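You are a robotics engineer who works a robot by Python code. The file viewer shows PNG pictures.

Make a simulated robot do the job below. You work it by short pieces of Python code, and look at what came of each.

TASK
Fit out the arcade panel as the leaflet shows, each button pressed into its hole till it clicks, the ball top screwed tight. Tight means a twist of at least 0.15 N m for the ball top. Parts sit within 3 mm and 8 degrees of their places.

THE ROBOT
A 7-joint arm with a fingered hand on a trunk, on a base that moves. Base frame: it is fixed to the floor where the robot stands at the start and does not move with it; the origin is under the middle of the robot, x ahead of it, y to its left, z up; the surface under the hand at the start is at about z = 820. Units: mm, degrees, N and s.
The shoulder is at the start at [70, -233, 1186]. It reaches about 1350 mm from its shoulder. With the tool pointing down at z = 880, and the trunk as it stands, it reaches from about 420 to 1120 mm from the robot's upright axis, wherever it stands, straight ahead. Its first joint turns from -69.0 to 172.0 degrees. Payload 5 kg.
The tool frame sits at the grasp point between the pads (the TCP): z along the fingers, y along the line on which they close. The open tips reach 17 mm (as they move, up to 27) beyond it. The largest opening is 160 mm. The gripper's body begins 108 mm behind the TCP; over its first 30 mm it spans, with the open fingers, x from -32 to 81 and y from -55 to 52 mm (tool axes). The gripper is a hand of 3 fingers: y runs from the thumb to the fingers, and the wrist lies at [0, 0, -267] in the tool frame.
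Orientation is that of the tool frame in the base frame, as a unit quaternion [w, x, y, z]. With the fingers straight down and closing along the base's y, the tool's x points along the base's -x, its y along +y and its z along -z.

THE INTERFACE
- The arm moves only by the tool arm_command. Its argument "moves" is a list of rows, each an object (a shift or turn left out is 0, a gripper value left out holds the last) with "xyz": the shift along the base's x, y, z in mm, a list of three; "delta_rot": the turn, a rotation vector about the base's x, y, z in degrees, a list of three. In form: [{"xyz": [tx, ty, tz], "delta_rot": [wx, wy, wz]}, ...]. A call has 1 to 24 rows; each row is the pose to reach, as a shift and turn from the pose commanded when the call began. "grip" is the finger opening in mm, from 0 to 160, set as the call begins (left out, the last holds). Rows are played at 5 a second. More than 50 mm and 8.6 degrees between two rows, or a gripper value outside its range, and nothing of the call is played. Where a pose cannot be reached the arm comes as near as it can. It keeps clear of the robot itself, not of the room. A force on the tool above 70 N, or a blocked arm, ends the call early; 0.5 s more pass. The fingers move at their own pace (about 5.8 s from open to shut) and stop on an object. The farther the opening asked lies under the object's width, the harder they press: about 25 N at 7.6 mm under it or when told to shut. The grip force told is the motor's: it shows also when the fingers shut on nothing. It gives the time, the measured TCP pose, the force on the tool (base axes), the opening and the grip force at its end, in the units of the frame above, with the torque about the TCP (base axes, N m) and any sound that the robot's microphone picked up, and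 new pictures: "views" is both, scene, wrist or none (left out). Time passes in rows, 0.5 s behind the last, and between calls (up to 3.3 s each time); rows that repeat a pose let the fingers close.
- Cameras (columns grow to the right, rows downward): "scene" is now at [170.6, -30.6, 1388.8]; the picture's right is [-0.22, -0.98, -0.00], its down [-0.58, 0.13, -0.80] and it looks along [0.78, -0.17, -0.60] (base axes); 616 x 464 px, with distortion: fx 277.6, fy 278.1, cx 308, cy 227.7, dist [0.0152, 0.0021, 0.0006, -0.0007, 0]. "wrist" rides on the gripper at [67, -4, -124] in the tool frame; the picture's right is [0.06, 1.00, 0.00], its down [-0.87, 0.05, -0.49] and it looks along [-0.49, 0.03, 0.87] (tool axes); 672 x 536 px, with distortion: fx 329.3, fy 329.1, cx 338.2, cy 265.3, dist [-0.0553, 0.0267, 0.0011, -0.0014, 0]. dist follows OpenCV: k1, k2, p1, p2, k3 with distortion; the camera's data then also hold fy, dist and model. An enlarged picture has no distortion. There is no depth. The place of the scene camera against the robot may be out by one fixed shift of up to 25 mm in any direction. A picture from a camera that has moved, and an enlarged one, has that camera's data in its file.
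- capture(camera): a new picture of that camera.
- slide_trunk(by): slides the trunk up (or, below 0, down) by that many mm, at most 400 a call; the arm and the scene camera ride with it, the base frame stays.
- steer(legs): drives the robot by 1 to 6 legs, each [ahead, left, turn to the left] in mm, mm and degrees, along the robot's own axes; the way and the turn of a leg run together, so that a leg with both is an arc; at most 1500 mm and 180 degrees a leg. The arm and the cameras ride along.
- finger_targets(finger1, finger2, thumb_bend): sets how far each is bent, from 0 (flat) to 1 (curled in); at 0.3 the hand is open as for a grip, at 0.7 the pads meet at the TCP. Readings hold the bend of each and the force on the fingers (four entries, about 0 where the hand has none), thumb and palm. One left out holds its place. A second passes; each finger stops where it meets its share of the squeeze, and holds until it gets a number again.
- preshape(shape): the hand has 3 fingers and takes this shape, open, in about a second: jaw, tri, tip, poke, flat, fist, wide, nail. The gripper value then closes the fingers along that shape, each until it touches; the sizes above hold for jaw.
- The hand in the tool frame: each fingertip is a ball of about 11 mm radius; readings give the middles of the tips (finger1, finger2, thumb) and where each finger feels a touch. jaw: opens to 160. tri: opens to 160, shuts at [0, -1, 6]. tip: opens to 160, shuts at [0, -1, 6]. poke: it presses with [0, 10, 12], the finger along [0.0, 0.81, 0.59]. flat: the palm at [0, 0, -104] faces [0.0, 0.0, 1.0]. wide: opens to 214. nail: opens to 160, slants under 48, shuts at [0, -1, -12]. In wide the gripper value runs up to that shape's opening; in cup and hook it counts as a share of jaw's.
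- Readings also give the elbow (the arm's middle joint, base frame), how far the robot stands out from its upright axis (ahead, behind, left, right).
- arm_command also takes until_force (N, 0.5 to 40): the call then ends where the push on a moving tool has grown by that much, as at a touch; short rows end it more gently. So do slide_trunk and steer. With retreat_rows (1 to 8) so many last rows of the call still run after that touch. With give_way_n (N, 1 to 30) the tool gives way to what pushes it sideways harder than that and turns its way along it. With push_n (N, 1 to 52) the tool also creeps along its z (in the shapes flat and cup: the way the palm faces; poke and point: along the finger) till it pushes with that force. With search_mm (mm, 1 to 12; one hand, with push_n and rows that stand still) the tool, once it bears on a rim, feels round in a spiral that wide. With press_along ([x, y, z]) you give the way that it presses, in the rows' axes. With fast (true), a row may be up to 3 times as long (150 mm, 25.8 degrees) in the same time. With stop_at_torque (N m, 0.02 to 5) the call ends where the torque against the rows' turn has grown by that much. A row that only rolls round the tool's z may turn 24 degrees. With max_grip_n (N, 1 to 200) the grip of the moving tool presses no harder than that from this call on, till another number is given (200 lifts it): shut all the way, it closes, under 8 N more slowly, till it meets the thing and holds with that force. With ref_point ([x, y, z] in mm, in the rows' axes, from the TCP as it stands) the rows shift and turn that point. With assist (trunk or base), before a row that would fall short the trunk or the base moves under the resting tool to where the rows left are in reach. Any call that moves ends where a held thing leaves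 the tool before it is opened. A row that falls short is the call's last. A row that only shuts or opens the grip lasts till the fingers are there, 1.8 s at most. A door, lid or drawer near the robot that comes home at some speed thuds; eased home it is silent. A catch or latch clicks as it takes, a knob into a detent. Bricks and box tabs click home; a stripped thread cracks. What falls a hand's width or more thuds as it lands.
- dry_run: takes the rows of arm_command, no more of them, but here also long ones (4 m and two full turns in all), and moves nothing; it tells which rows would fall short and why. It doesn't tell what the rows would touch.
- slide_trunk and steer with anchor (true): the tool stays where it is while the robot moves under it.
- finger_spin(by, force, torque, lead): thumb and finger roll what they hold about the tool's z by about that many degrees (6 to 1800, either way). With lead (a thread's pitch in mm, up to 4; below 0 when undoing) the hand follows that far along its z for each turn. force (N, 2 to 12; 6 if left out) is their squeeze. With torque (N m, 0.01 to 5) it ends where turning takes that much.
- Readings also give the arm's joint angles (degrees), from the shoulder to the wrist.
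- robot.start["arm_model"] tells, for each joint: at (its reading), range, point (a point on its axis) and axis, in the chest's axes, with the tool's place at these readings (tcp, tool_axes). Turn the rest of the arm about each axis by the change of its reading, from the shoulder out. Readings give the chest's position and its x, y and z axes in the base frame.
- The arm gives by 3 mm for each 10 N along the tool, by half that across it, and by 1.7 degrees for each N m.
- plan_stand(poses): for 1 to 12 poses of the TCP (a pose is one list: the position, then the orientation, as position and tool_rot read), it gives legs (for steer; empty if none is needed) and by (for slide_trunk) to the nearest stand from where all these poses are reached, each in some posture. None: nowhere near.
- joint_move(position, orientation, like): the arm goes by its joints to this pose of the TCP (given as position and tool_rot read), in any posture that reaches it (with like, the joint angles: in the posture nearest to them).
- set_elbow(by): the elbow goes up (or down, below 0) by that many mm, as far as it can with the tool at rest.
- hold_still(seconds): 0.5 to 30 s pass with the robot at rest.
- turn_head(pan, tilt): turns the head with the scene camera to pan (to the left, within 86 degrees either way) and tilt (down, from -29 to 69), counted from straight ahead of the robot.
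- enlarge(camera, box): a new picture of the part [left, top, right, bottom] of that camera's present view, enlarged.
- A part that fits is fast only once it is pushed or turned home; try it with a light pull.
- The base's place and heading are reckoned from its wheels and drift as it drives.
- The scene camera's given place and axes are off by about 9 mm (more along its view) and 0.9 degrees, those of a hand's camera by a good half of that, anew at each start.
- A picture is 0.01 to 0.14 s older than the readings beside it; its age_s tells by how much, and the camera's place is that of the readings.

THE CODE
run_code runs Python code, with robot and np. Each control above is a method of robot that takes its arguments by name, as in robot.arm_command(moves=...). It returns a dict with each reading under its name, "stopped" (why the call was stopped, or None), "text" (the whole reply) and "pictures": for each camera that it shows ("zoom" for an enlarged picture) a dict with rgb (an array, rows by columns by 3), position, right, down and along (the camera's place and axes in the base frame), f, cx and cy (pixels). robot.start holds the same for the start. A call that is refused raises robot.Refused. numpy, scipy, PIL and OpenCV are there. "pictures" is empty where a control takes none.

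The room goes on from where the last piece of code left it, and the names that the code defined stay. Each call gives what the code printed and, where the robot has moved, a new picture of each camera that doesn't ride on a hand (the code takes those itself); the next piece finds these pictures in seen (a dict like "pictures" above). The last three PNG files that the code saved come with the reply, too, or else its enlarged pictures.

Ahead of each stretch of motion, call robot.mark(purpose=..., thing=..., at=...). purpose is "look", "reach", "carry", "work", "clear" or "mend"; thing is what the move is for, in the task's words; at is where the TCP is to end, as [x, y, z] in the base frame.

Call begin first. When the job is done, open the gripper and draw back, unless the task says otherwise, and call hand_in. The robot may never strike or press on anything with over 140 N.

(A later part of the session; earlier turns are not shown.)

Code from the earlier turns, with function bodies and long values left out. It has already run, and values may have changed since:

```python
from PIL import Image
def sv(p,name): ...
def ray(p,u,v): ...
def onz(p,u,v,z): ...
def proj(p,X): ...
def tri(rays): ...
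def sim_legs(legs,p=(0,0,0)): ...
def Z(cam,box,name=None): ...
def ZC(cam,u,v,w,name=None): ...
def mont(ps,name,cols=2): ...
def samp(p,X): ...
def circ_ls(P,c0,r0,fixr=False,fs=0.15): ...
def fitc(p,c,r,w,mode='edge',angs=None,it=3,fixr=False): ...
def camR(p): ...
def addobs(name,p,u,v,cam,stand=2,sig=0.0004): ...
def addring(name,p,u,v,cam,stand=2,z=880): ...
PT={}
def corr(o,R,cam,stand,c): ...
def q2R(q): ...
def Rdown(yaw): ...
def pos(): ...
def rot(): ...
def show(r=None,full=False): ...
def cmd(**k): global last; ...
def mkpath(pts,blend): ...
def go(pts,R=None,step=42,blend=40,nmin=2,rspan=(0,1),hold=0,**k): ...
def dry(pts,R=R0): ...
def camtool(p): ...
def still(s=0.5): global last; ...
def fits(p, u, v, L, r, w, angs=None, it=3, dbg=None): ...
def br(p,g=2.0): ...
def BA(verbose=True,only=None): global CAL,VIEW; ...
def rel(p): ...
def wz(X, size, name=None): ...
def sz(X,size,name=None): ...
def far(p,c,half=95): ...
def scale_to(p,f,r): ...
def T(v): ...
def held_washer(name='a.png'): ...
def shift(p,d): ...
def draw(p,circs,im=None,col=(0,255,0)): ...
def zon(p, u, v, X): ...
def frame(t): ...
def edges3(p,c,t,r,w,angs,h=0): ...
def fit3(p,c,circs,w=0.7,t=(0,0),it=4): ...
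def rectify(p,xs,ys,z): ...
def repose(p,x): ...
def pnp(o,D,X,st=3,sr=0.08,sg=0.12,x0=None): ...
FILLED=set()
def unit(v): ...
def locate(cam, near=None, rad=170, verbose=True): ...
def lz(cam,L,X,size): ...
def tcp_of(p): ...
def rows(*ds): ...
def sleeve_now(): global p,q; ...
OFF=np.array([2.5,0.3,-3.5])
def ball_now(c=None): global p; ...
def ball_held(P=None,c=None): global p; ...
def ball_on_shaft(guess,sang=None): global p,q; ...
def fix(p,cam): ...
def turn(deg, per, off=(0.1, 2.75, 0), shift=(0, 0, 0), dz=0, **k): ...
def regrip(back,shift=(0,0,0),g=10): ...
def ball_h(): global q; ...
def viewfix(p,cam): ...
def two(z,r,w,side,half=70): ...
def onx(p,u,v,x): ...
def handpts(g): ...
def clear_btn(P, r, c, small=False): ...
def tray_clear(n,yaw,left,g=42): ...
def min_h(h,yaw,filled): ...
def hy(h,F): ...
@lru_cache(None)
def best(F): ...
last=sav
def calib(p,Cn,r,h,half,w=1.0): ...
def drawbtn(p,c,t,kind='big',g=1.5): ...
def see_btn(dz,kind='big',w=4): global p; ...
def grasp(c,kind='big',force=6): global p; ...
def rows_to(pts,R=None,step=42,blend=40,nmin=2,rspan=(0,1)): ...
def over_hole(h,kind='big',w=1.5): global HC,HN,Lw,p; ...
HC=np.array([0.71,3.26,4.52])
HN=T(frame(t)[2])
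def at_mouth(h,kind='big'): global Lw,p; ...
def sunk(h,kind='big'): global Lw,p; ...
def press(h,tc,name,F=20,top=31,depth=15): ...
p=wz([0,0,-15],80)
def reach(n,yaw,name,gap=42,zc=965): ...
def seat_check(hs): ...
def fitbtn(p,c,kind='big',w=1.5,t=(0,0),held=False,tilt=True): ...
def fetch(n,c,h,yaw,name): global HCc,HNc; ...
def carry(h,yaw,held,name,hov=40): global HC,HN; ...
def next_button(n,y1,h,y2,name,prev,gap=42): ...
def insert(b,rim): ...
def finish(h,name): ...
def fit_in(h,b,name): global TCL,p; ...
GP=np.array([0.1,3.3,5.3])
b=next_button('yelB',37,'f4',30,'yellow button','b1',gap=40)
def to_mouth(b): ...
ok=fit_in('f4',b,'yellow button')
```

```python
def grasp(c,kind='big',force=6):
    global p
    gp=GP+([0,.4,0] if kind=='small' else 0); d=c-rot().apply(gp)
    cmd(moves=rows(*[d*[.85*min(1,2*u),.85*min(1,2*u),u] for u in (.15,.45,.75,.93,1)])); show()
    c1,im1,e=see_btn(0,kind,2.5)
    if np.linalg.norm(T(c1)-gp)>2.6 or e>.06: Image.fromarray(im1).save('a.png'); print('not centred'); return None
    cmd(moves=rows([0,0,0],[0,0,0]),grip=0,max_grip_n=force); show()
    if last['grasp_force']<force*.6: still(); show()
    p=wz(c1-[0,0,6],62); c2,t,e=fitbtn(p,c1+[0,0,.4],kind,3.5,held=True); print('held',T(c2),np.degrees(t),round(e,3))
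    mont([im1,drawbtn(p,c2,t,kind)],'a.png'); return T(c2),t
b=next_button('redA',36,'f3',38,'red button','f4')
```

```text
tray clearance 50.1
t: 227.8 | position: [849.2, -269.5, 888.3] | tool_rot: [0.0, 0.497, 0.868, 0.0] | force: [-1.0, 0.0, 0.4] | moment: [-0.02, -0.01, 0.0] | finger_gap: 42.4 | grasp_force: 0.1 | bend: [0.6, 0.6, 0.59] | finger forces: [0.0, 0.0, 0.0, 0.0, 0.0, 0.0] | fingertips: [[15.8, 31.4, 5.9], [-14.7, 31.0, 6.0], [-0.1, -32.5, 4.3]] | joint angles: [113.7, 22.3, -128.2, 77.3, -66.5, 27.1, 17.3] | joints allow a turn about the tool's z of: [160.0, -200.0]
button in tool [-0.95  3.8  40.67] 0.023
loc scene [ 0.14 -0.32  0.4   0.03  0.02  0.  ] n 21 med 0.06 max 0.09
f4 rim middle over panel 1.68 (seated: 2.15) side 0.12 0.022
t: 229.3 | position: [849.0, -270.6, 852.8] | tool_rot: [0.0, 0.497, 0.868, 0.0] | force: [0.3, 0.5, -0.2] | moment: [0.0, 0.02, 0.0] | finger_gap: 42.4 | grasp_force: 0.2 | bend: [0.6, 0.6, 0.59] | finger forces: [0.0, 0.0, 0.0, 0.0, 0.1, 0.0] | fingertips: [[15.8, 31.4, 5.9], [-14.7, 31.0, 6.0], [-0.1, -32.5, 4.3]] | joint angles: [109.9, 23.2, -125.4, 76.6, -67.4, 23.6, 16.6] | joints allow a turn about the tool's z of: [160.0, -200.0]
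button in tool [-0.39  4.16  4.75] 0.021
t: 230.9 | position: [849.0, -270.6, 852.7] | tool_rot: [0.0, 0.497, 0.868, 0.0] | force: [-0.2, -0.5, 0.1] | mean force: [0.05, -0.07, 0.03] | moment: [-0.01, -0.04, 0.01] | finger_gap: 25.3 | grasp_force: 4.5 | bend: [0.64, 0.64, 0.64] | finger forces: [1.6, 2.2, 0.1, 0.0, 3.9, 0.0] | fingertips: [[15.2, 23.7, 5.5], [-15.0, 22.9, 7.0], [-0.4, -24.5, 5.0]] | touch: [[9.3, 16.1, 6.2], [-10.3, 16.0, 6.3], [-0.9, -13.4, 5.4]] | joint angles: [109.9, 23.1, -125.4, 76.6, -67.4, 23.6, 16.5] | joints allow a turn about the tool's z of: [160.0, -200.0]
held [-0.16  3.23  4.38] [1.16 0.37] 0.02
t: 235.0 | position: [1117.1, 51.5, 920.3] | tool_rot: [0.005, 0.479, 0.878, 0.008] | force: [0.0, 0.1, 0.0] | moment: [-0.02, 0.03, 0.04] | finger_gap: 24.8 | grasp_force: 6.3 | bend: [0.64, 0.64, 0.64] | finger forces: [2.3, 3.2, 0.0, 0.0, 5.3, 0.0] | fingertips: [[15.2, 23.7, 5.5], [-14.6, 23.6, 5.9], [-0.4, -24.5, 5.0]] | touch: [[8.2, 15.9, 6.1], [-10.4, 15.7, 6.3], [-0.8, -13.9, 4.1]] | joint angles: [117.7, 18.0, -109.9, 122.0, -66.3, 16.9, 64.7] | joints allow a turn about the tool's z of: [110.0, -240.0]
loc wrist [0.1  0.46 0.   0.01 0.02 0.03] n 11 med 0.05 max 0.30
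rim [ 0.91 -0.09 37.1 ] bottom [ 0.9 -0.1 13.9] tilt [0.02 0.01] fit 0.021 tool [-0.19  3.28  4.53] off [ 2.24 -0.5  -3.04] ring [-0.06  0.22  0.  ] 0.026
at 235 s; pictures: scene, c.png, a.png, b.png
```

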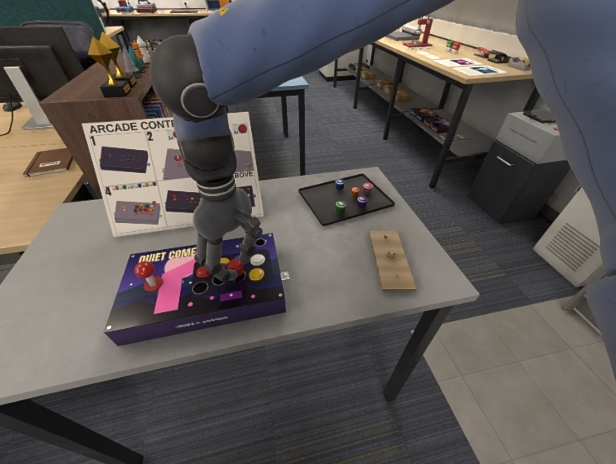

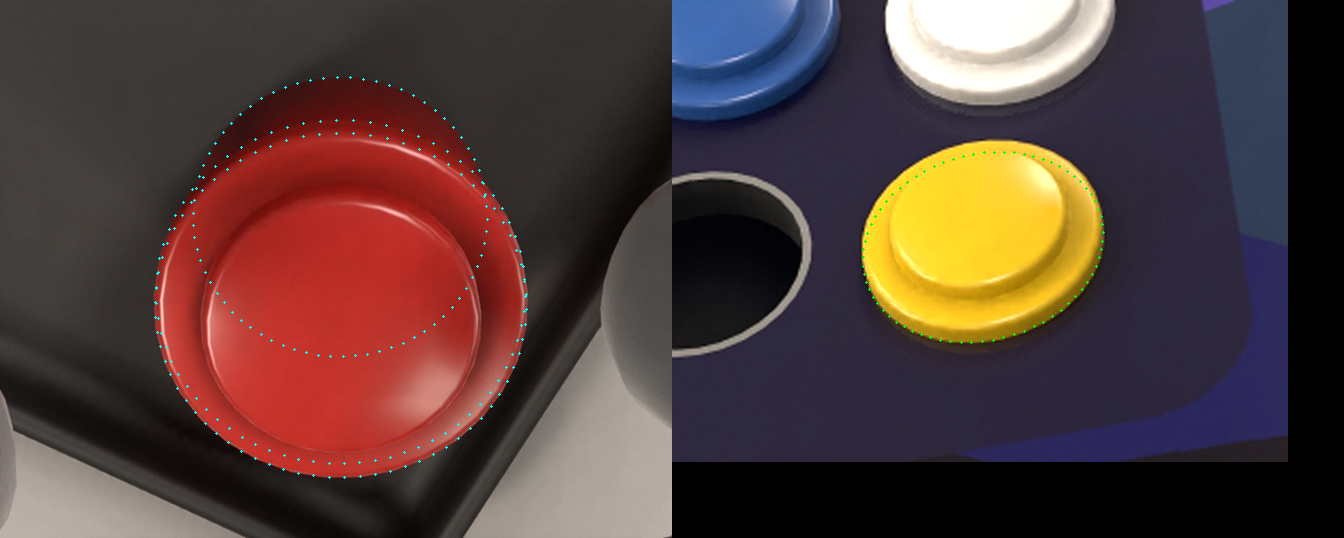

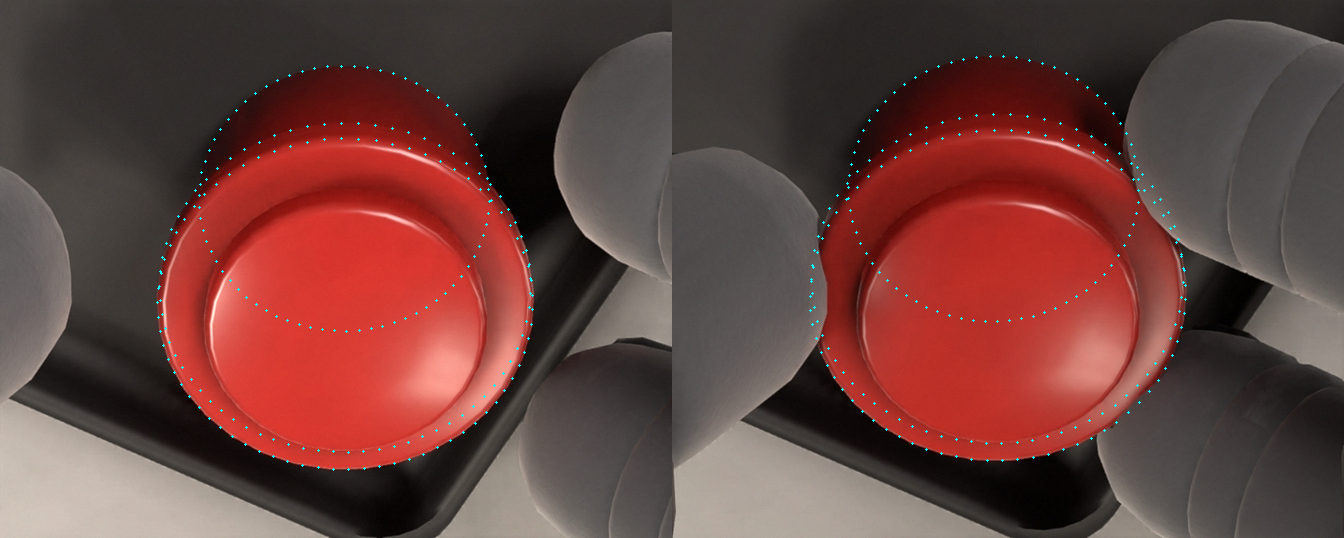

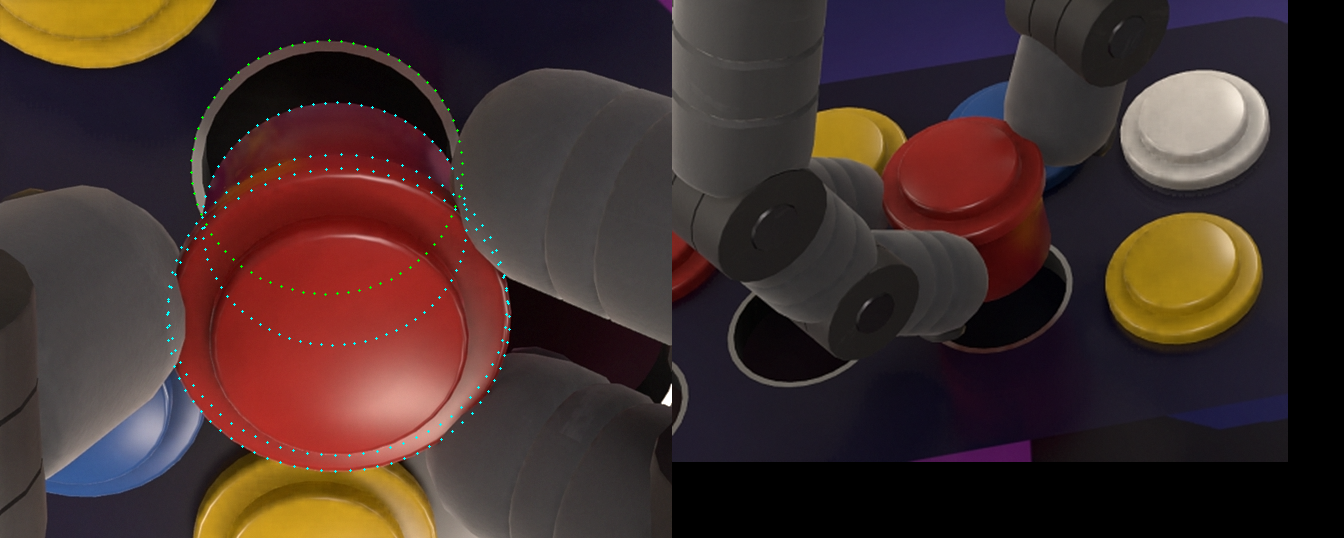

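```python
def insert(b,rim):
    D=rim[2]-(18.8-HC[2]+2.7); s=-b*[.7,.7,0]
    cmd(moves=rows(*[s-[0,0,D*u] for u in (.12,.27,.45,.66,.87,1)]),until_force=3); show()
def press(h,tc,name,F=20,top=31,depth=15):
    d=np.r_[-tc[:2]*.75,top-tc[2]]
    robot.mark(purpose='work',thing=name,at=[float(a) for a in pos()+d-[0,0,9]])
    cmd(moves=rows(d*.6,d,d,d),grip=3,max_grip_n=200); show()
    cmd(moves=rows(*[[0,0,-z] for z in np.r_[2.5,5:depth+.1:1.5]]),until_force=F); show()
ok=fit_in('f3',b,'red button'); print(ok)
```

```text
t: 236.0 | position: [1117.3, 51.4, 907.1] | tool_rot: [0.005, 0.479, 0.878, 0.008] | force: [0.4, 0.1, -0.3] | moment: [-0.01, 0.0, 0.02] | finger_gap: 24.8 | grasp_force: 6.0 | bend: [0.64, 0.64, 0.64] | finger forces: [2.3, 3.3, 0.0, 0.0, 5.4, 0.0] | fingertips: [[15.2, 23.7, 5.5], [-14.6, 23.6, 5.9], [-0.4, -24.5, 5.0]] | touch: [[8.5, 16.2, 6.2], [-10.3, 15.3, 5.8], [-1.1, -14.1, 4.8]] | joint angles: [116.8, 17.9, -110.3, 122.0, -66.0, 15.7, 64.7] | joints allow a turn about the tool's z of: [110.0, -240.0]
loc wrist [-0.47  0.18  0.59  0.04  0.03  0.01] n 12 med 0.06 max 0.19
rim [ 1.16 -0.14 25.17] bottom [ 1.15 -0.19  1.97] ring [-0.02  0.24  0.  ] 0.019
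t: 237.5 | position: [1118.0, 51.4, 898.2] | tool_rot: [0.005, 0.478, 0.878, 0.008] | force: [0.5, -0.8, -0.6] | moment: [0.03, 0.0, 0.01] | finger_gap: 24.8 | grasp_force: 6.0 | bend: [0.64, 0.64, 0.64] | finger forces: [2.3, 3.3, 0.1, 0.1, 5.4, 0.0] | fingertips: [[15.2, 23.7, 5.5], [-14.6, 23.6, 5.9], [-0.4, -24.5, 5.0]] | touch: [[8.2, 16.1, 5.7], [-9.8, 16.0, 5.7], [-1.1, -14.3, 5.6]] | joint angles: [116.6, 17.7, -111.3, 122.1, -65.2, 15.1, 64.7] | joints allow a turn about the tool's z of: [110.0, -240.0]
t: 238.6 | position: [1118.0, 51.3, 898.4] | tool_rot: [0.005, 0.479, 0.878, 0.008] | force: [-0.4, -0.4, 0.9] | mean force: [0.15, 0.04, -0.35] | moment: [0.01, -0.02, 0.01] | finger_gap: 33.7 | grasp_force: 0.2 | bend: [0.62, 0.61, 0.61] | finger forces: [0.0, 0.0, 0.1, 0.0, 0.0, 0.0] | fingertips: [[15.3, 27.4, 5.9], [-15.8, 27.6, 5.8], [0.2, -29.6, 5.4]] | joint angles: [116.6, 17.7, -111.3, 122.1, -65.2, 15.1, 64.7] | joints allow a turn about the tool's z of: [110.0, -240.0]
loc wrist [ 0.23 -0.18  1.44  0.07  0.08 -0.02] n 12 med 0.07 max 0.19
rim height 3.0 tcp [-2.84 -1.44 20.92]
t: 239.9 | position: [1118.7, 52.4, 907.6] | tool_rot: [0.005, 0.479, 0.878, 0.008] | force: [0.5, -0.5, 0.2] | mean force: [0.12, 0.14, 0.22] | moment: [0.0, -0.03, -0.01] | finger_gap: 2.0 | grasp_force: 0.0 | bend: [0.69, 0.69, 0.69] | finger forces: [0.0, 0.0, 0.0, 0.0, 0.1, 0.0] | fingertips: [[15.4, 12.4, 6.1], [-14.5, 12.6, 7.4], [-0.1, -12.7, 5.2]] | joint angles: [117.2, 17.7, -110.6, 122.1, -65.6, 15.9, 65.0] | joints allow a turn about the tool's z of: [110.0, -240.0]
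t: 242.3 | position: [1118.4, 52.4, 902.4] | tool_rot: [0.005, 0.478, 0.878, 0.008] | force: [-0.1, -1.1, 2.0] | moment: [0.0, 0.03, 0.02] | finger_gap: 0.0 | grasp_force: 25.2 | bend: [0.72, 0.72, 0.72] | finger forces: [0.0, 0.0, 0.0, 0.0, 0.1, 0.0] | fingertips: [[14.9, 4.7, 3.9], [-14.7, 3.4, 5.9], [0.2, -4.7, 2.0]] | joint angles: [116.5, 17.6, -110.6, 122.1, -65.7, 15.3, 65.0] | joints allow a turn about the tool's z of: [110.0, -240.0] | heard: snap | stopped in row 10: the force on the tool changed by as much as was asked; the commanded pose now lies on the row's line, as far along as the tool got
True
at 242 s; pictures: scene, a.png
```

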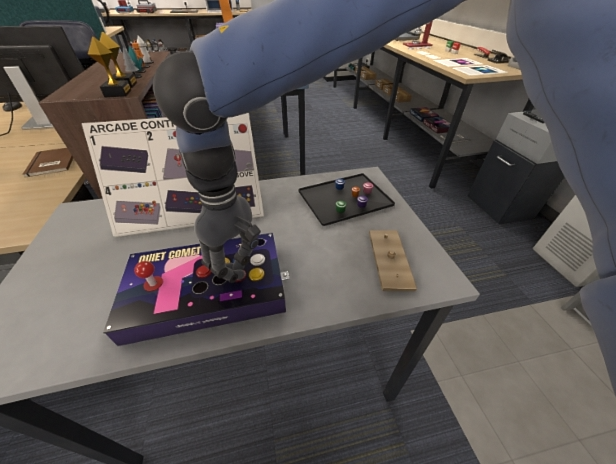

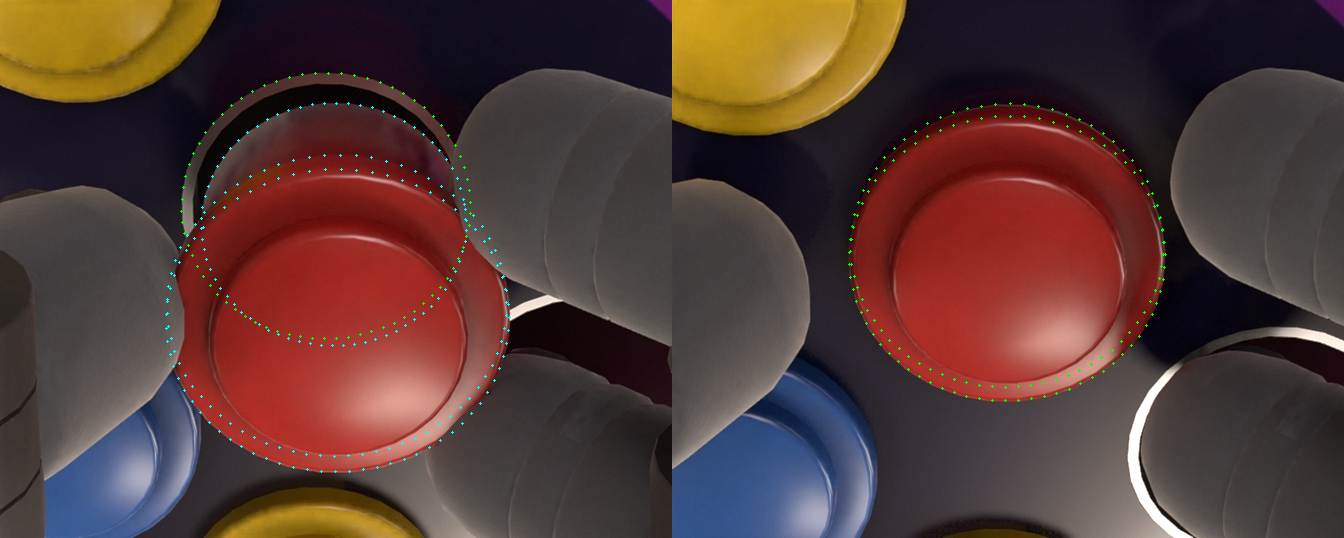

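```python
b=next_button('grn',41,'f2',43,'green button','f3')
```

```text
tray clearance 18.8
t: 246.6 | position: [781.3, -156.7, 887.4] | tool_rot: [-0.003, 0.459, 0.888, -0.001] | force: [-0.4, 0.1, -0.3] | moment: [0.0, 0.03, -0.02] | finger_gap: 42.3 | grasp_force: 0.0 | bend: [0.6, 0.6, 0.59] | finger forces: [0.0, 0.0, 0.1, 0.0, 0.0, 0.0] | fingertips: [[15.2, 31.3, 5.9], [-15.1, 30.5, 6.6], [-0.2, -32.5, 3.6]] | joint angles: [117.9, 35.6, -127.3, 95.8, -68.1, 19.8, 15.9] | joints allow a turn about the tool's z of: [160.0, -190.0]
button in tool [ 0.39  4.25 40.23] 0.024
loc scene [ 0.26 -0.25  0.32  0.03  0.03  0.  ] n 20 med 0.08 max 0.10
f3 rim middle over panel 1.69 (seated: 2.15) side 0.01 0.061
t: 247.9 | position: [781.2, -156.2, 854.1] | tool_rot: [-0.004, 0.46, 0.888, 0.0] | force: [-0.5, 0.6, 0.7] | moment: [-0.01, -0.01, 0.0] | finger_gap: 42.3 | grasp_force: 0.0 | bend: [0.6, 0.6, 0.59] | finger forces: [0.0, 0.0, 0.0, 0.1, 0.0, 0.0] | fingertips: [[15.2, 31.3, 5.9], [-15.1, 30.5, 6.6], [-0.2, -32.5, 3.6]] | joint angles: [115.3, 35.7, -127.3, 95.8, -66.7, 17.6, 16.3] | joints allow a turn about the tool's z of: [160.0, -190.0]
button in tool [0.42 3.13 6.44] 0.021
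t: 249.6 | position: [783.0, -155.9, 852.6] | tool_rot: [-0.004, 0.459, 0.888, 0.0] | force: [0.5, -0.2, -0.3] | mean force: [-0.02, -0.34, 0.13] | moment: [0.04, -0.01, 0.0] | finger_gap: 25.0 | grasp_force: 4.1 | bend: [0.64, 0.65, 0.63] | finger forces: [2.5, 1.5, 0.0, 0.0, 4.0, 0.0] | fingertips: [[14.9, 22.3, 6.4], [-14.7, 21.6, 6.0], [-0.4, -24.8, 5.4]] | touch: [[10.4, 13.3, 6.1], [-9.1, 15.8, 6.5], [1.3, -16.0, 4.7]] | joint angles: [115.2, 35.7, -127.3, 95.8, -66.6, 17.6, 16.3] | joints allow a turn about the tool's z of: [160.0, -190.0]
held [0.58 2.09 5.72] [0.65 0.52] 0.02
t: 253.7 | position: [1159.0, 48.4, 921.8] | tool_rot: [-0.002, 0.442, 0.897, 0.002] | force: [0.3, 0.4, -0.1] | moment: [-0.01, 0.0, -0.03] | finger_gap: 24.4 | grasp_force: 5.8 | bend: [0.64, 0.65, 0.63] | finger forces: [3.4, 2.1, 0.1, 0.0, 5.4, 0.1] | fingertips: [[15.0, 21.6, 6.3], [-14.9, 20.8, 5.3], [-0.4, -24.8, 5.4]] | touch: [[10.5, 14.2, 6.0], [-9.3, 14.2, 5.4], [0.8, -15.0, 5.2]] | joint angles: [117.4, 13.2, -108.7, 118.9, -66.9, 17.9, 61.9] | joints allow a turn about the tool's z of: [110.0, -240.0]
loc wrist [ 1.4  -0.14  1.5   0.05  0.12  0.12] n 19 med 0.06 max 0.37
rim [ 1.06 -0.74 38.2 ] bottom [ 0.94 -0.75 15.  ] tilt [0.28 0.02] fit 0.019 tool [0.69 2.12 5.61] off [ 2.45  0.7  -3.79] ring [-0.02  0.23  0.  ] 0.025
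at 254 s; pictures: scene, c.png, a.png, b.png
```

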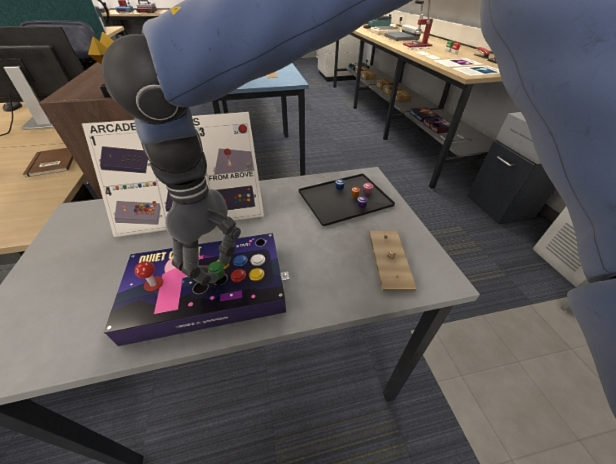

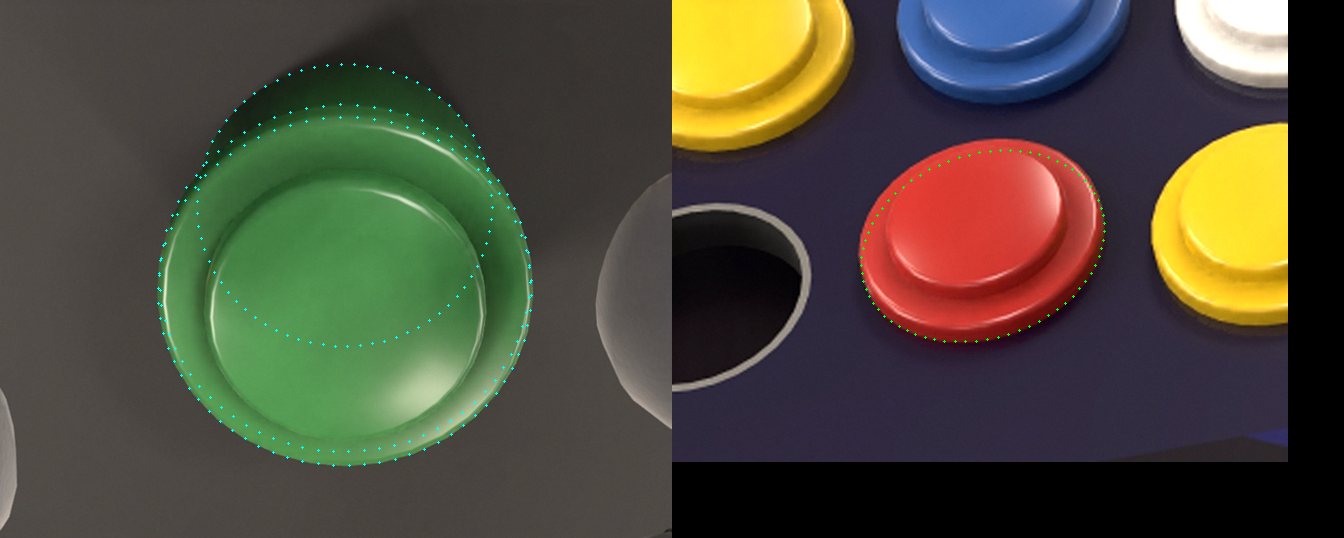

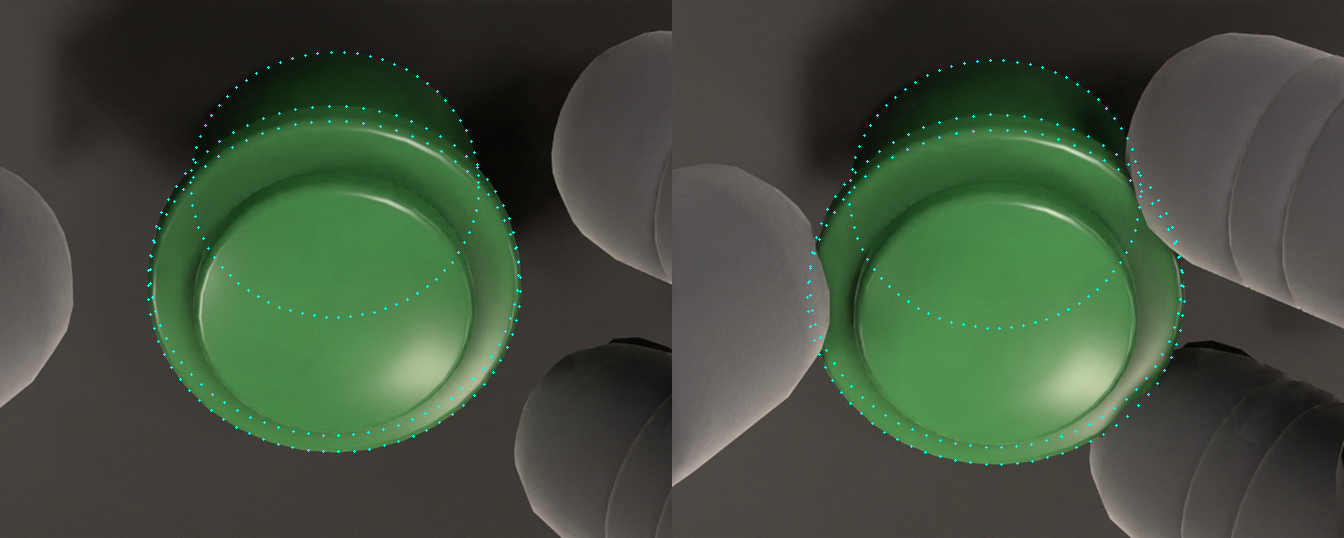

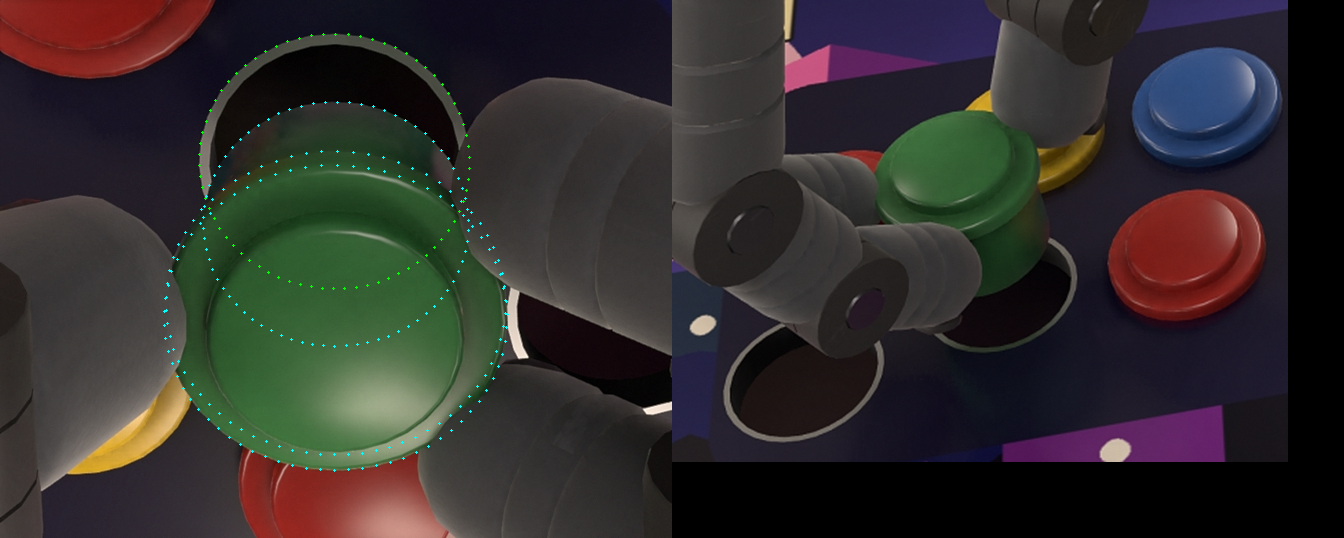

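```python
ok=fit_in('f2',b,'green button'); print(ok)
```

```text
t: 254.8 | position: [1158.9, 49.1, 909.7] | tool_rot: [-0.001, 0.442, 0.897, 0.003] | force: [0.3, -0.3, 0.4] | moment: [0.0, 0.01, -0.03] | finger_gap: 24.4 | grasp_force: 5.9 | bend: [0.64, 0.65, 0.63] | finger forces: [3.4, 2.2, 0.0, 0.0, 5.4, 0.0] | fingertips: [[15.0, 21.6, 6.3], [-14.9, 20.8, 5.3], [-0.4, -24.8, 5.4]] | touch: [[11.0, 14.2, 5.9], [-9.5, 14.2, 5.8], [0.9, -15.4, 4.1]] | joint angles: [116.4, 13.1, -109.2, 119.1, -66.6, 16.6, 62.0] | joints allow a turn about the tool's z of: [110.0, -240.0]
loc wrist [0.08 1.06 0.23 0.04 0.11 0.05] n 18 med 0.07 max 0.17
rim [ 0.1   0.85 25.64] bottom [0.   0.86 2.44] ring [0.01 0.2  0.  ] 0.022
t: 256.4 | position: [1157.7, 48.3, 898.9] | tool_rot: [-0.001, 0.442, 0.897, 0.003] | force: [-0.5, -0.5, 0.1] | moment: [-0.02, -0.03, 0.01] | finger_gap: 24.4 | grasp_force: 5.6 | bend: [0.64, 0.65, 0.63] | finger forces: [3.1, 2.4, 0.0, 0.0, 5.5, 0.0] | fingertips: [[15.0, 21.6, 6.3], [-14.9, 20.8, 5.3], [-0.4, -24.8, 5.4]] | touch: [[10.6, 13.9, 6.3], [-9.3, 13.5, 5.7], [0.8, -15.2, 5.2]] | joint angles: [115.7, 13.0, -109.6, 119.1, -66.5, 15.7, 62.0] | joints allow a turn about the tool's z of: [110.0, -240.0]
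t: 257.4 | position: [1157.7, 48.4, 898.9] | tool_rot: [-0.002, 0.442, 0.897, 0.002] | force: [0.3, 0.2, 0.3] | mean force: [-0.06, -0.09, 0.19] | moment: [0.0, 0.03, 0.02] | finger_gap: 34.1 | grasp_force: 0.1 | bend: [0.61, 0.62, 0.61] | finger forces: [0.0, 0.0, 0.0, 0.0, 0.0, 0.0] | fingertips: [[15.4, 28.2, 7.1], [-14.8, 27.4, 5.9], [-0.1, -29.8, 4.3]] | joint angles: [115.7, 13.0, -109.6, 119.1, -66.5, 15.7, 62.0] | joints allow a turn about the tool's z of: [110.0, -240.0]
loc wrist [-0.25  1.04  0.09  0.08  0.09 -0.02] n 17 med 0.10 max 0.25
rim height 3.0 tcp [-1.17 -1.03 21.49]
t: 258.7 | position: [1159.7, 50.2, 907.7] | tool_rot: [-0.001, 0.442, 0.897, 0.003] | force: [-1.0, -1.0, 0.3] | mean force: [0.0, 0.1, 0.29] | moment: [0.02, -0.02, -0.04] | finger_gap: 0.6 | grasp_force: 0.1 | bend: [0.7, 0.69, 0.69] | finger forces: [0.1, 0.1, 0.0, 0.0, 0.0, 0.0] | fingertips: [[15.1, 10.2, 7.0], [-15.0, 12.0, 5.3], [0.3, -12.6, 5.5]] | joint angles: [116.2, 13.1, -109.0, 119.2, -66.8, 16.5, 62.1] | joints allow a turn about the tool's z of: [110.0, -240.0]
t: 261.1 | position: [1159.8, 48.9, 902.2] | tool_rot: [-0.002, 0.442, 0.897, 0.002] | force: [0.4, -1.2, 1.9] | moment: [0.01, -0.03, 0.02] | finger_gap: 0.2 | grasp_force: 24.7 | bend: [0.73, 0.72, 0.72] | finger forces: [0.0, 0.1, 0.0, 0.1, 0.1, 0.1] | fingertips: [[14.1, 2.8, 4.8], [-14.7, 3.6, 3.6], [0.8, -3.6, 1.5]] | joint angles: [116.2, 12.8, -109.6, 119.0, -66.3, 16.2, 62.1] | joints allow a turn about the tool's z of: [110.0, -240.0] | heard: snap | stopped in row 10: the force on the tool changed by as much as was asked; the commanded pose now lies on the row's line, as far along as the tool got
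True
at 261 s; pictures: scene, a.png
```

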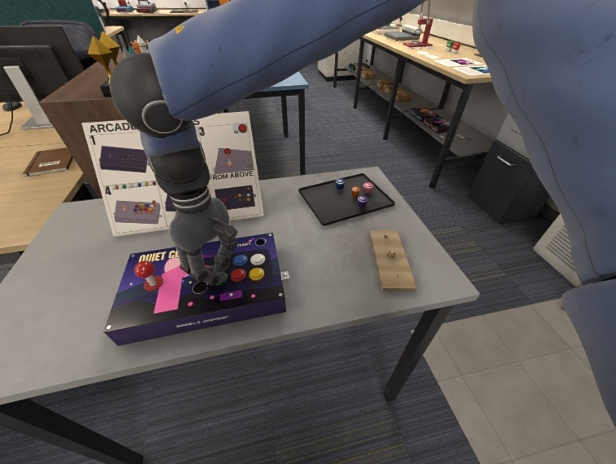

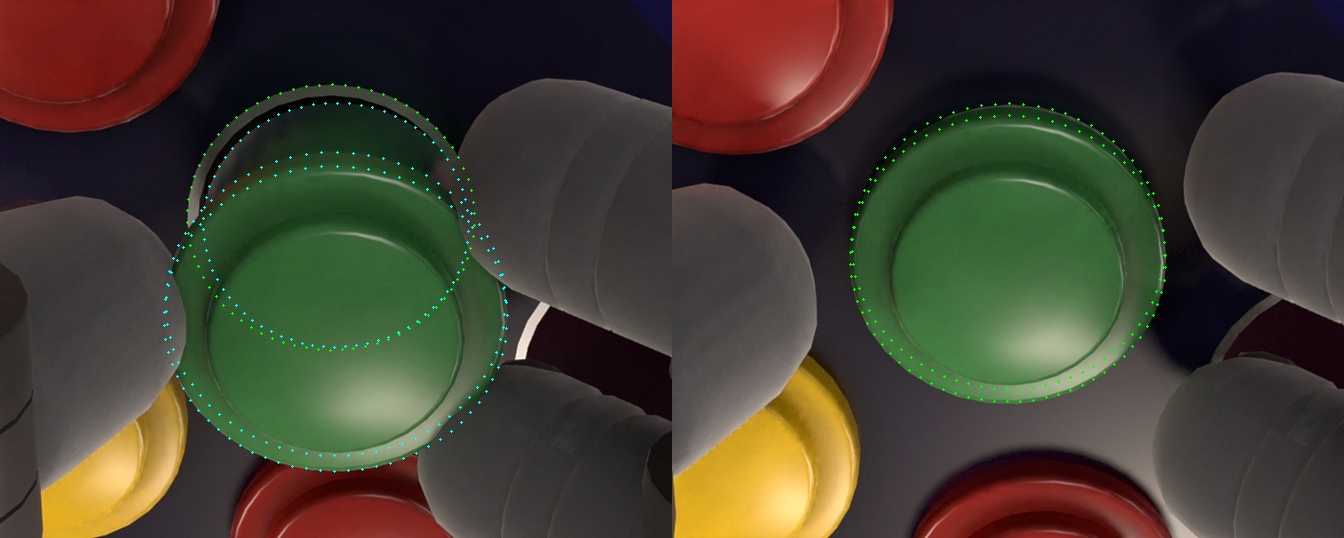

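```python
b=next_button('bluA',0,'f1',-22,'blue button','f2')
```

```text
tray clearance 31.8
t: 265.4 | position: [734.1, -273.4, 888.8] | tool_rot: [-0.002, 0.74, 0.673, 0.002] | force: [0.3, 1.0, 0.3] | moment: [-0.03, -0.02, 0.01] | finger_gap: 41.1 | grasp_force: 0.1 | bend: [0.59, 0.6, 0.6] | finger forces: [0.0, 0.1, 0.0, 0.0, 0.1, 0.0] | fingertips: [[15.1, 31.6, 6.3], [-14.5, 30.0, 6.6], [-1.0, -32.9, 5.1]] | joint angles: [112.1, 28.7, -127.2, 72.3, -70.9, 26.0, 41.7] | joints allow a turn about the tool's z of: [130.0, -220.0]
button in tool [ 0.57  4.89 40.44] 0.027
loc scene [ 0.54  0.04  0.39  0.01  0.06 -0.01] n 19 med 0.05 max 0.10
f2 rim middle over panel 1.77 (seated: 2.15) side 0.02 0.059
t: 266.7 | position: [736.3, -272.8, 851.7] | tool_rot: [-0.003, 0.739, 0.673, 0.001] | force: [0.3, 0.2, -0.9] | moment: [0.02, 0.01, -0.04] | finger_gap: 41.1 | grasp_force: 0.0 | bend: [0.59, 0.6, 0.6] | finger forces: [0.0, 0.0, 0.0, 0.0, 0.0, 0.1] | fingertips: [[15.1, 31.6, 6.3], [-14.5, 30.0, 6.6], [-1.0, -32.9, 5.1]] | joint angles: [109.6, 28.9, -126.8, 72.4, -69.3, 24.1, 42.3] | joints allow a turn about the tool's z of: [130.0, -220.0]
button in tool [0.93 2.91 4.91] 0.02
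t: 268.2 | position: [737.1, -272.6, 851.9] | tool_rot: [-0.003, 0.739, 0.673, 0.001] | force: [-0.2, -1.0, -0.4] | mean force: [0.21, -0.06, 0.07] | moment: [0.03, 0.04, 0.0] | finger_gap: 23.3 | grasp_force: 4.6 | bend: [0.63, 0.64, 0.64] | finger forces: [2.7, 1.9, 0.0, 0.0, 4.6, 0.0] | fingertips: [[15.2, 24.1, 7.0], [-15.4, 23.1, 6.7], [-0.3, -23.5, 4.1]] | touch: [[10.8, 17.4, 6.3], [-8.7, 15.7, 5.9], [0.7, -13.5, 4.7]] | joint angles: [109.6, 28.9, -126.8, 72.4, -69.3, 24.1, 42.3] | joints allow a turn about the tool's z of: [130.0, -220.0]
held [0.55 4.97 4.72] [ 4.36 -2.33] 0.039
t: 273.8 | position: [1194.0, 59.6, 919.5] | tool_rot: [0.037, 0.855, 0.517, 0.005] | force: [0.3, -0.3, -0.6] | moment: [-0.04, 0.0, 0.01] | finger_gap: 23.4 | grasp_force: 6.5 | bend: [0.63, 0.64, 0.65] | finger forces: [3.8, 2.3, 0.1, 0.1, 5.9, 0.1] | fingertips: [[15.6, 24.8, 6.4], [-15.3, 21.7, 6.5], [-0.3, -23.5, 4.1]] | touch: [[11.1, 15.3, 4.8], [-9.3, 15.9, 5.2], [0.7, -12.6, 4.6]] | joint angles: [115.3, 12.0, -104.9, 121.3, -67.3, 12.1, 131.6] | joints allow a turn about the tool's z of: [40.0, -310.0]
loc wrist [-0.53 -0.63  1.57  0.09 -0.08  0.08] n 15 med 0.05 max 0.20
rim [-2.33 -0.4  37.38] bottom [-1.29 -1.96 14.26] tilt [-2.58  3.86] fit 0.03 tool [0.77 3.82 4.85] off [ 2.45 -2.1  -4.27] ring [0.07 0.13 0.  ] 0.021
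at 274 s; pictures: scene, c.png, a.png, b.png
```

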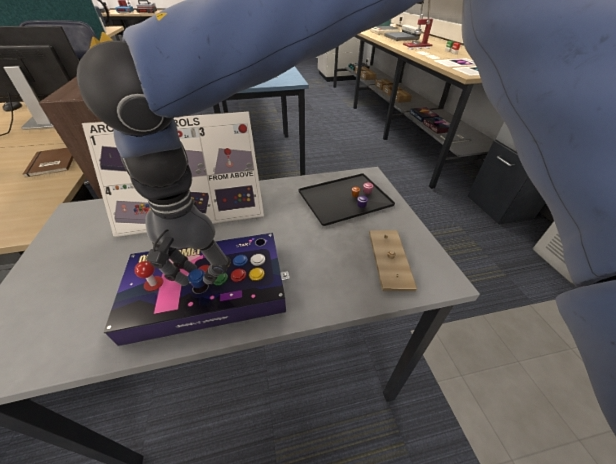

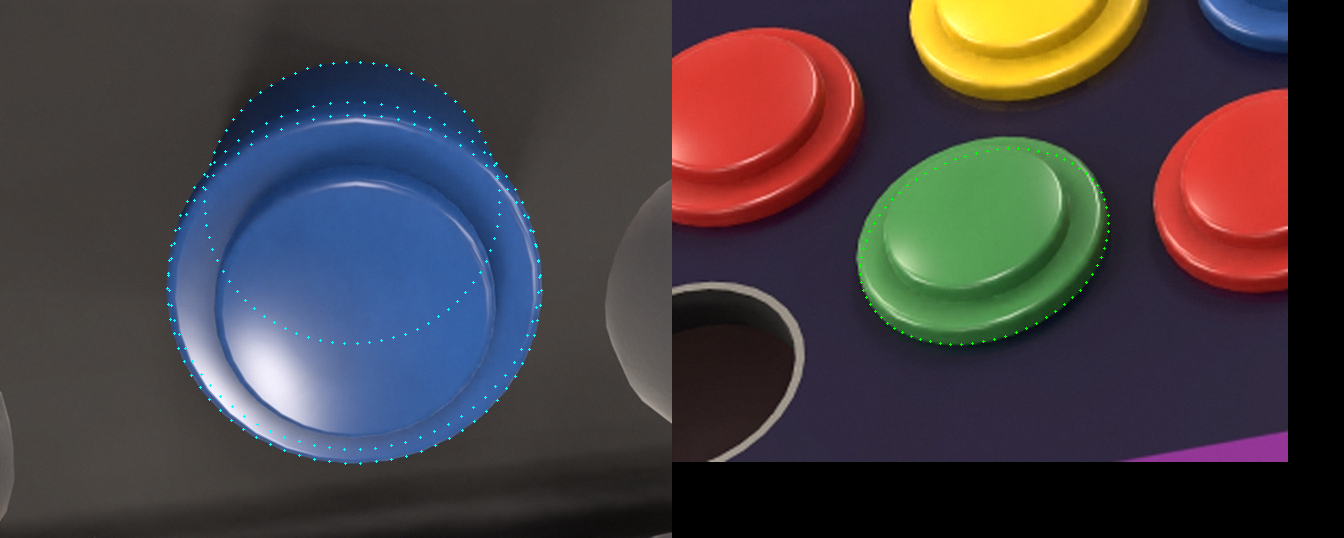

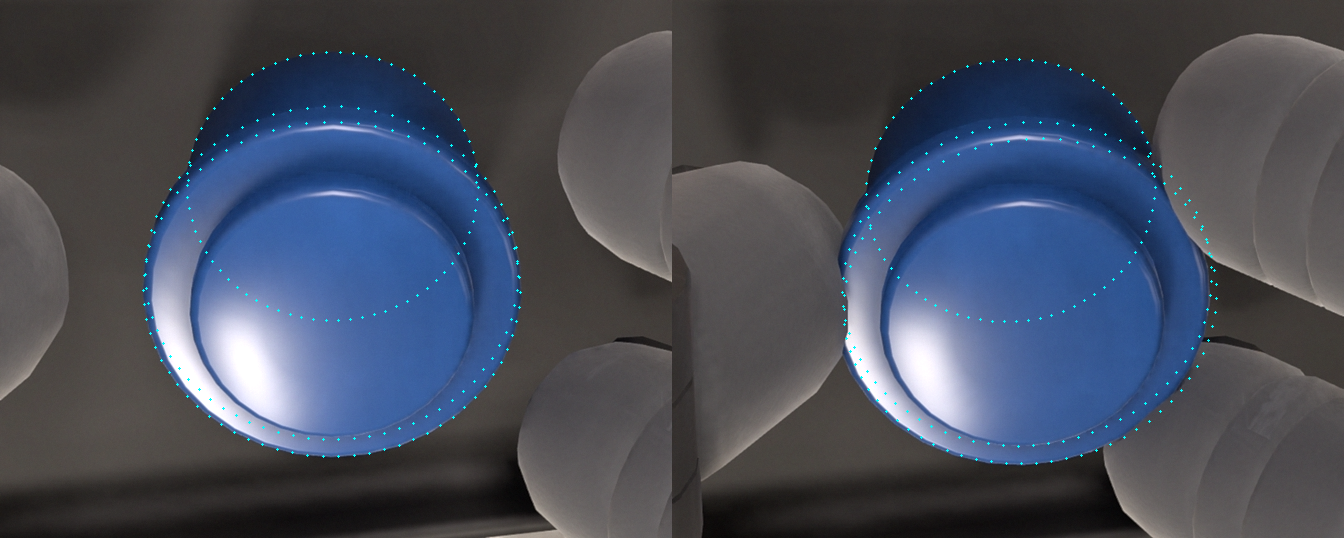

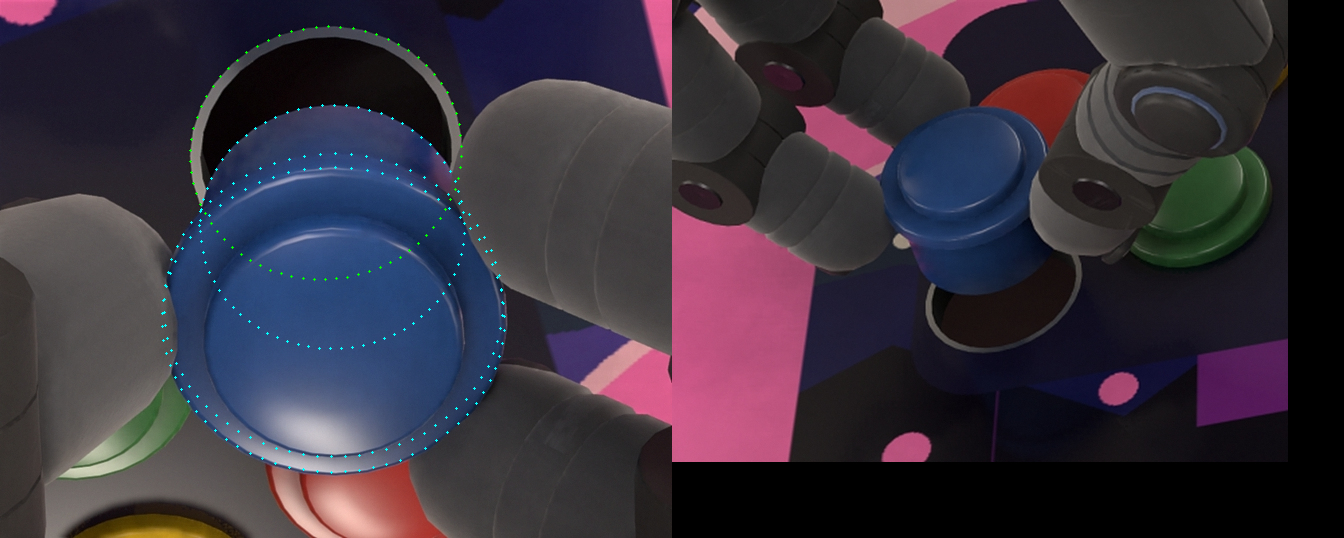

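```python
ok=fit_in('f1',b-[0,0,1.2],'blue button'); print(ok)
```

```text
t: 274.9 | position: [1198.8, 61.8, 909.7] | tool_rot: [-0.001, 0.855, 0.518, 0.002] | force: [-0.6, 0.1, -0.7] | moment: [0.02, -0.01, 0.01] | finger_gap: 23.4 | grasp_force: 6.5 | bend: [0.63, 0.64, 0.65] | finger forces: [3.8, 2.1, 0.0, 0.1, 5.9, 0.1] | fingertips: [[15.6, 24.8, 6.4], [-15.3, 21.7, 6.5], [-0.3, -23.5, 4.1]] | touch: [[11.4, 15.9, 5.0], [-9.6, 15.9, 4.6], [1.3, -13.3, 5.3]] | joint angles: [114.5, 9.8, -105.7, 118.3, -68.7, 15.9, 130.3] | joints allow a turn about the tool's z of: [40.0, -310.0]
loc wrist [-0.91  1.23  0.29  0.13 -0.12  0.07] n 17 med 0.05 max 0.19
rim [ 1.05  1.6  26.83] bottom [1.   1.46 3.63] ring [0.06 0.14 0.  ] 0.026
t: 276.6 | position: [1197.5, 59.1, 899.8] | tool_rot: [-0.001, 0.856, 0.517, 0.001] | force: [-0.8, -0.1, 0.2] | moment: [0.03, -0.02, -0.01] | finger_gap: 23.4 | grasp_force: 6.3 | bend: [0.63, 0.64, 0.65] | finger forces: [3.7, 2.3, 0.1, 0.1, 6.0, 0.1] | fingertips: [[15.6, 24.8, 6.4], [-15.3, 21.7, 6.5], [-0.3, -23.5, 4.1]] | touch: [[11.2, 16.4, 4.5], [-8.5, 16.0, 4.6], [0.9, -13.5, 4.9]] | joint angles: [113.7, 9.8, -106.2, 118.2, -68.6, 14.9, 130.1] | joints allow a turn about the tool's z of: [40.0, -310.0]
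t: 278.0 | position: [1197.5, 59.1, 899.9] | tool_rot: [-0.001, 0.856, 0.517, 0.001] | force: [0.1, 0.8, -0.2] | mean force: [0.12, -0.22, 0.29] | moment: [0.0, 0.03, -0.02] | finger_gap: 33.2 | grasp_force: 0.1 | bend: [0.61, 0.62, 0.62] | finger forces: [0.0, 0.1, 0.0, 0.1, 0.0, 0.1] | fingertips: [[15.1, 27.9, 7.2], [-15.5, 27.5, 6.3], [0.5, -30.4, 4.7]] | joint angles: [113.7, 9.8, -106.2, 118.2, -68.6, 14.9, 130.1] | joints allow a turn about the tool's z of: [40.0, -310.0]
loc wrist [-0.24  0.    1.08  0.14 -0.1  -0.03] n 17 med 0.05 max 0.16
rim height 2.5 tcp [-4.12  1.05 21.22]
t: 279.3 | position: [1200.3, 59.7, 909.7] | tool_rot: [-0.001, 0.856, 0.517, 0.001] | force: [0.9, -0.1, 0.1] | mean force: [-0.17, -0.01, 0.28] | moment: [0.01, -0.01, 0.04] | finger_gap: 0.0 | grasp_force: 0.1 | bend: [0.7, 0.69, 0.7] | finger forces: [0.1, 0.1, 0.0, 0.1, 0.0, 0.0] | fingertips: [[15.5, 9.3, 7.9], [-14.9, 11.4, 6.1], [1.0, -10.0, 4.5]] | joint angles: [114.3, 9.7, -105.5, 117.9, -69.0, 15.9, 130.0] | joints allow a turn about the tool's z of: [40.0, -310.0]
t: 281.8 | position: [1199.7, 59.1, 901.7] | tool_rot: [0.0, 0.856, 0.517, 0.002] | force: [0.6, -1.0, 1.1] | moment: [-0.01, 0.0, 0.01] | finger_gap: 0.0 | grasp_force: 24.7 | bend: [0.72, 0.72, 0.7] | finger forces: [0.0, 0.0, 0.1, 0.1, 0.0, 0.1] | fingertips: [[15.1, 4.1, 5.6], [-15.2, 5.4, 4.4], [0.3, -2.8, 2.6]] | joint angles: [114.0, 9.6, -106.0, 117.8, -68.5, 15.4, 130.0] | joints allow a turn about the tool's z of: [40.0, -310.0] | heard: snap | stopped in row 10: the force on the tool changed by as much as was asked; the commanded pose now lies on the row's line, as far along as the tool got
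True
at 282 s; pictures: scene, a.png
```

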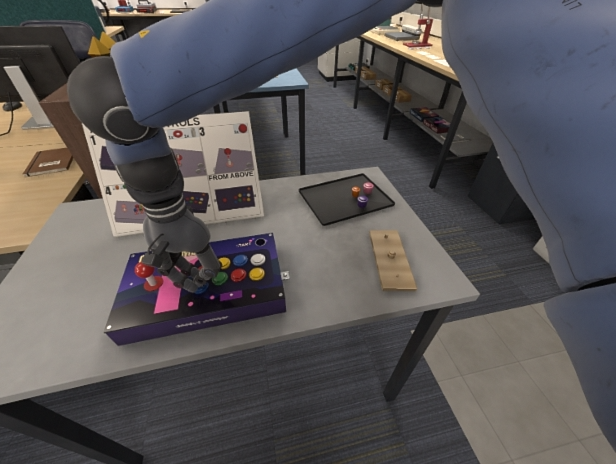

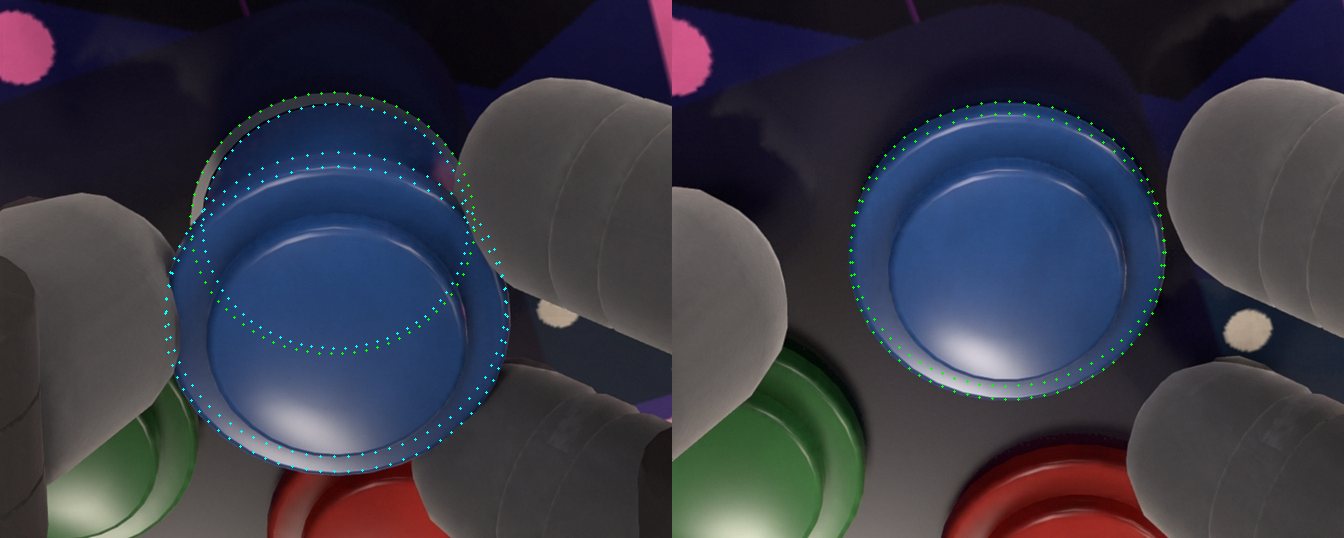

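```python
c,im,e=reach('org',-38,'orange button')
mont([im]+seat_check(['f1']),'c.png'); print(pos()+c-OFF)
```

```text
tray clearance 11.6
t: 286.9 | position: [706.5, -210.8, 887.8] | tool_rot: [-0.001, 0.918, 0.396, 0.001] | force: [0.9, 0.6, 0.4] | moment: [-0.01, -0.03, -0.02] | finger_gap: 34.9 | grasp_force: 0.1 | bend: [0.61, 0.61, 0.61] | finger forces: [0.1, 0.0, 0.0, 0.0, 0.0, 0.0] | fingertips: [[14.5, 27.6, 5.7], [-15.2, 28.6, 7.1], [0.3, -28.9, 4.5]] | joint angles: [115.8, 35.8, -128.5, 83.8, -69.6, 22.7, 83.1] | joints allow a turn about the tool's z of: [90.0, -260.0]
button in tool [-1.45  3.47 40.91] 0.02
loc scene [ 0.42  0.04  0.42  0.02  0.06 -0.  ] n 18 med 0.06 max 0.26
f1 rim middle over panel 1.78 (seated: 2.15) side 0.09 0.025
[ 705.57 -214.43  850.38]
at 287 s; pictures: scene, c.png
```

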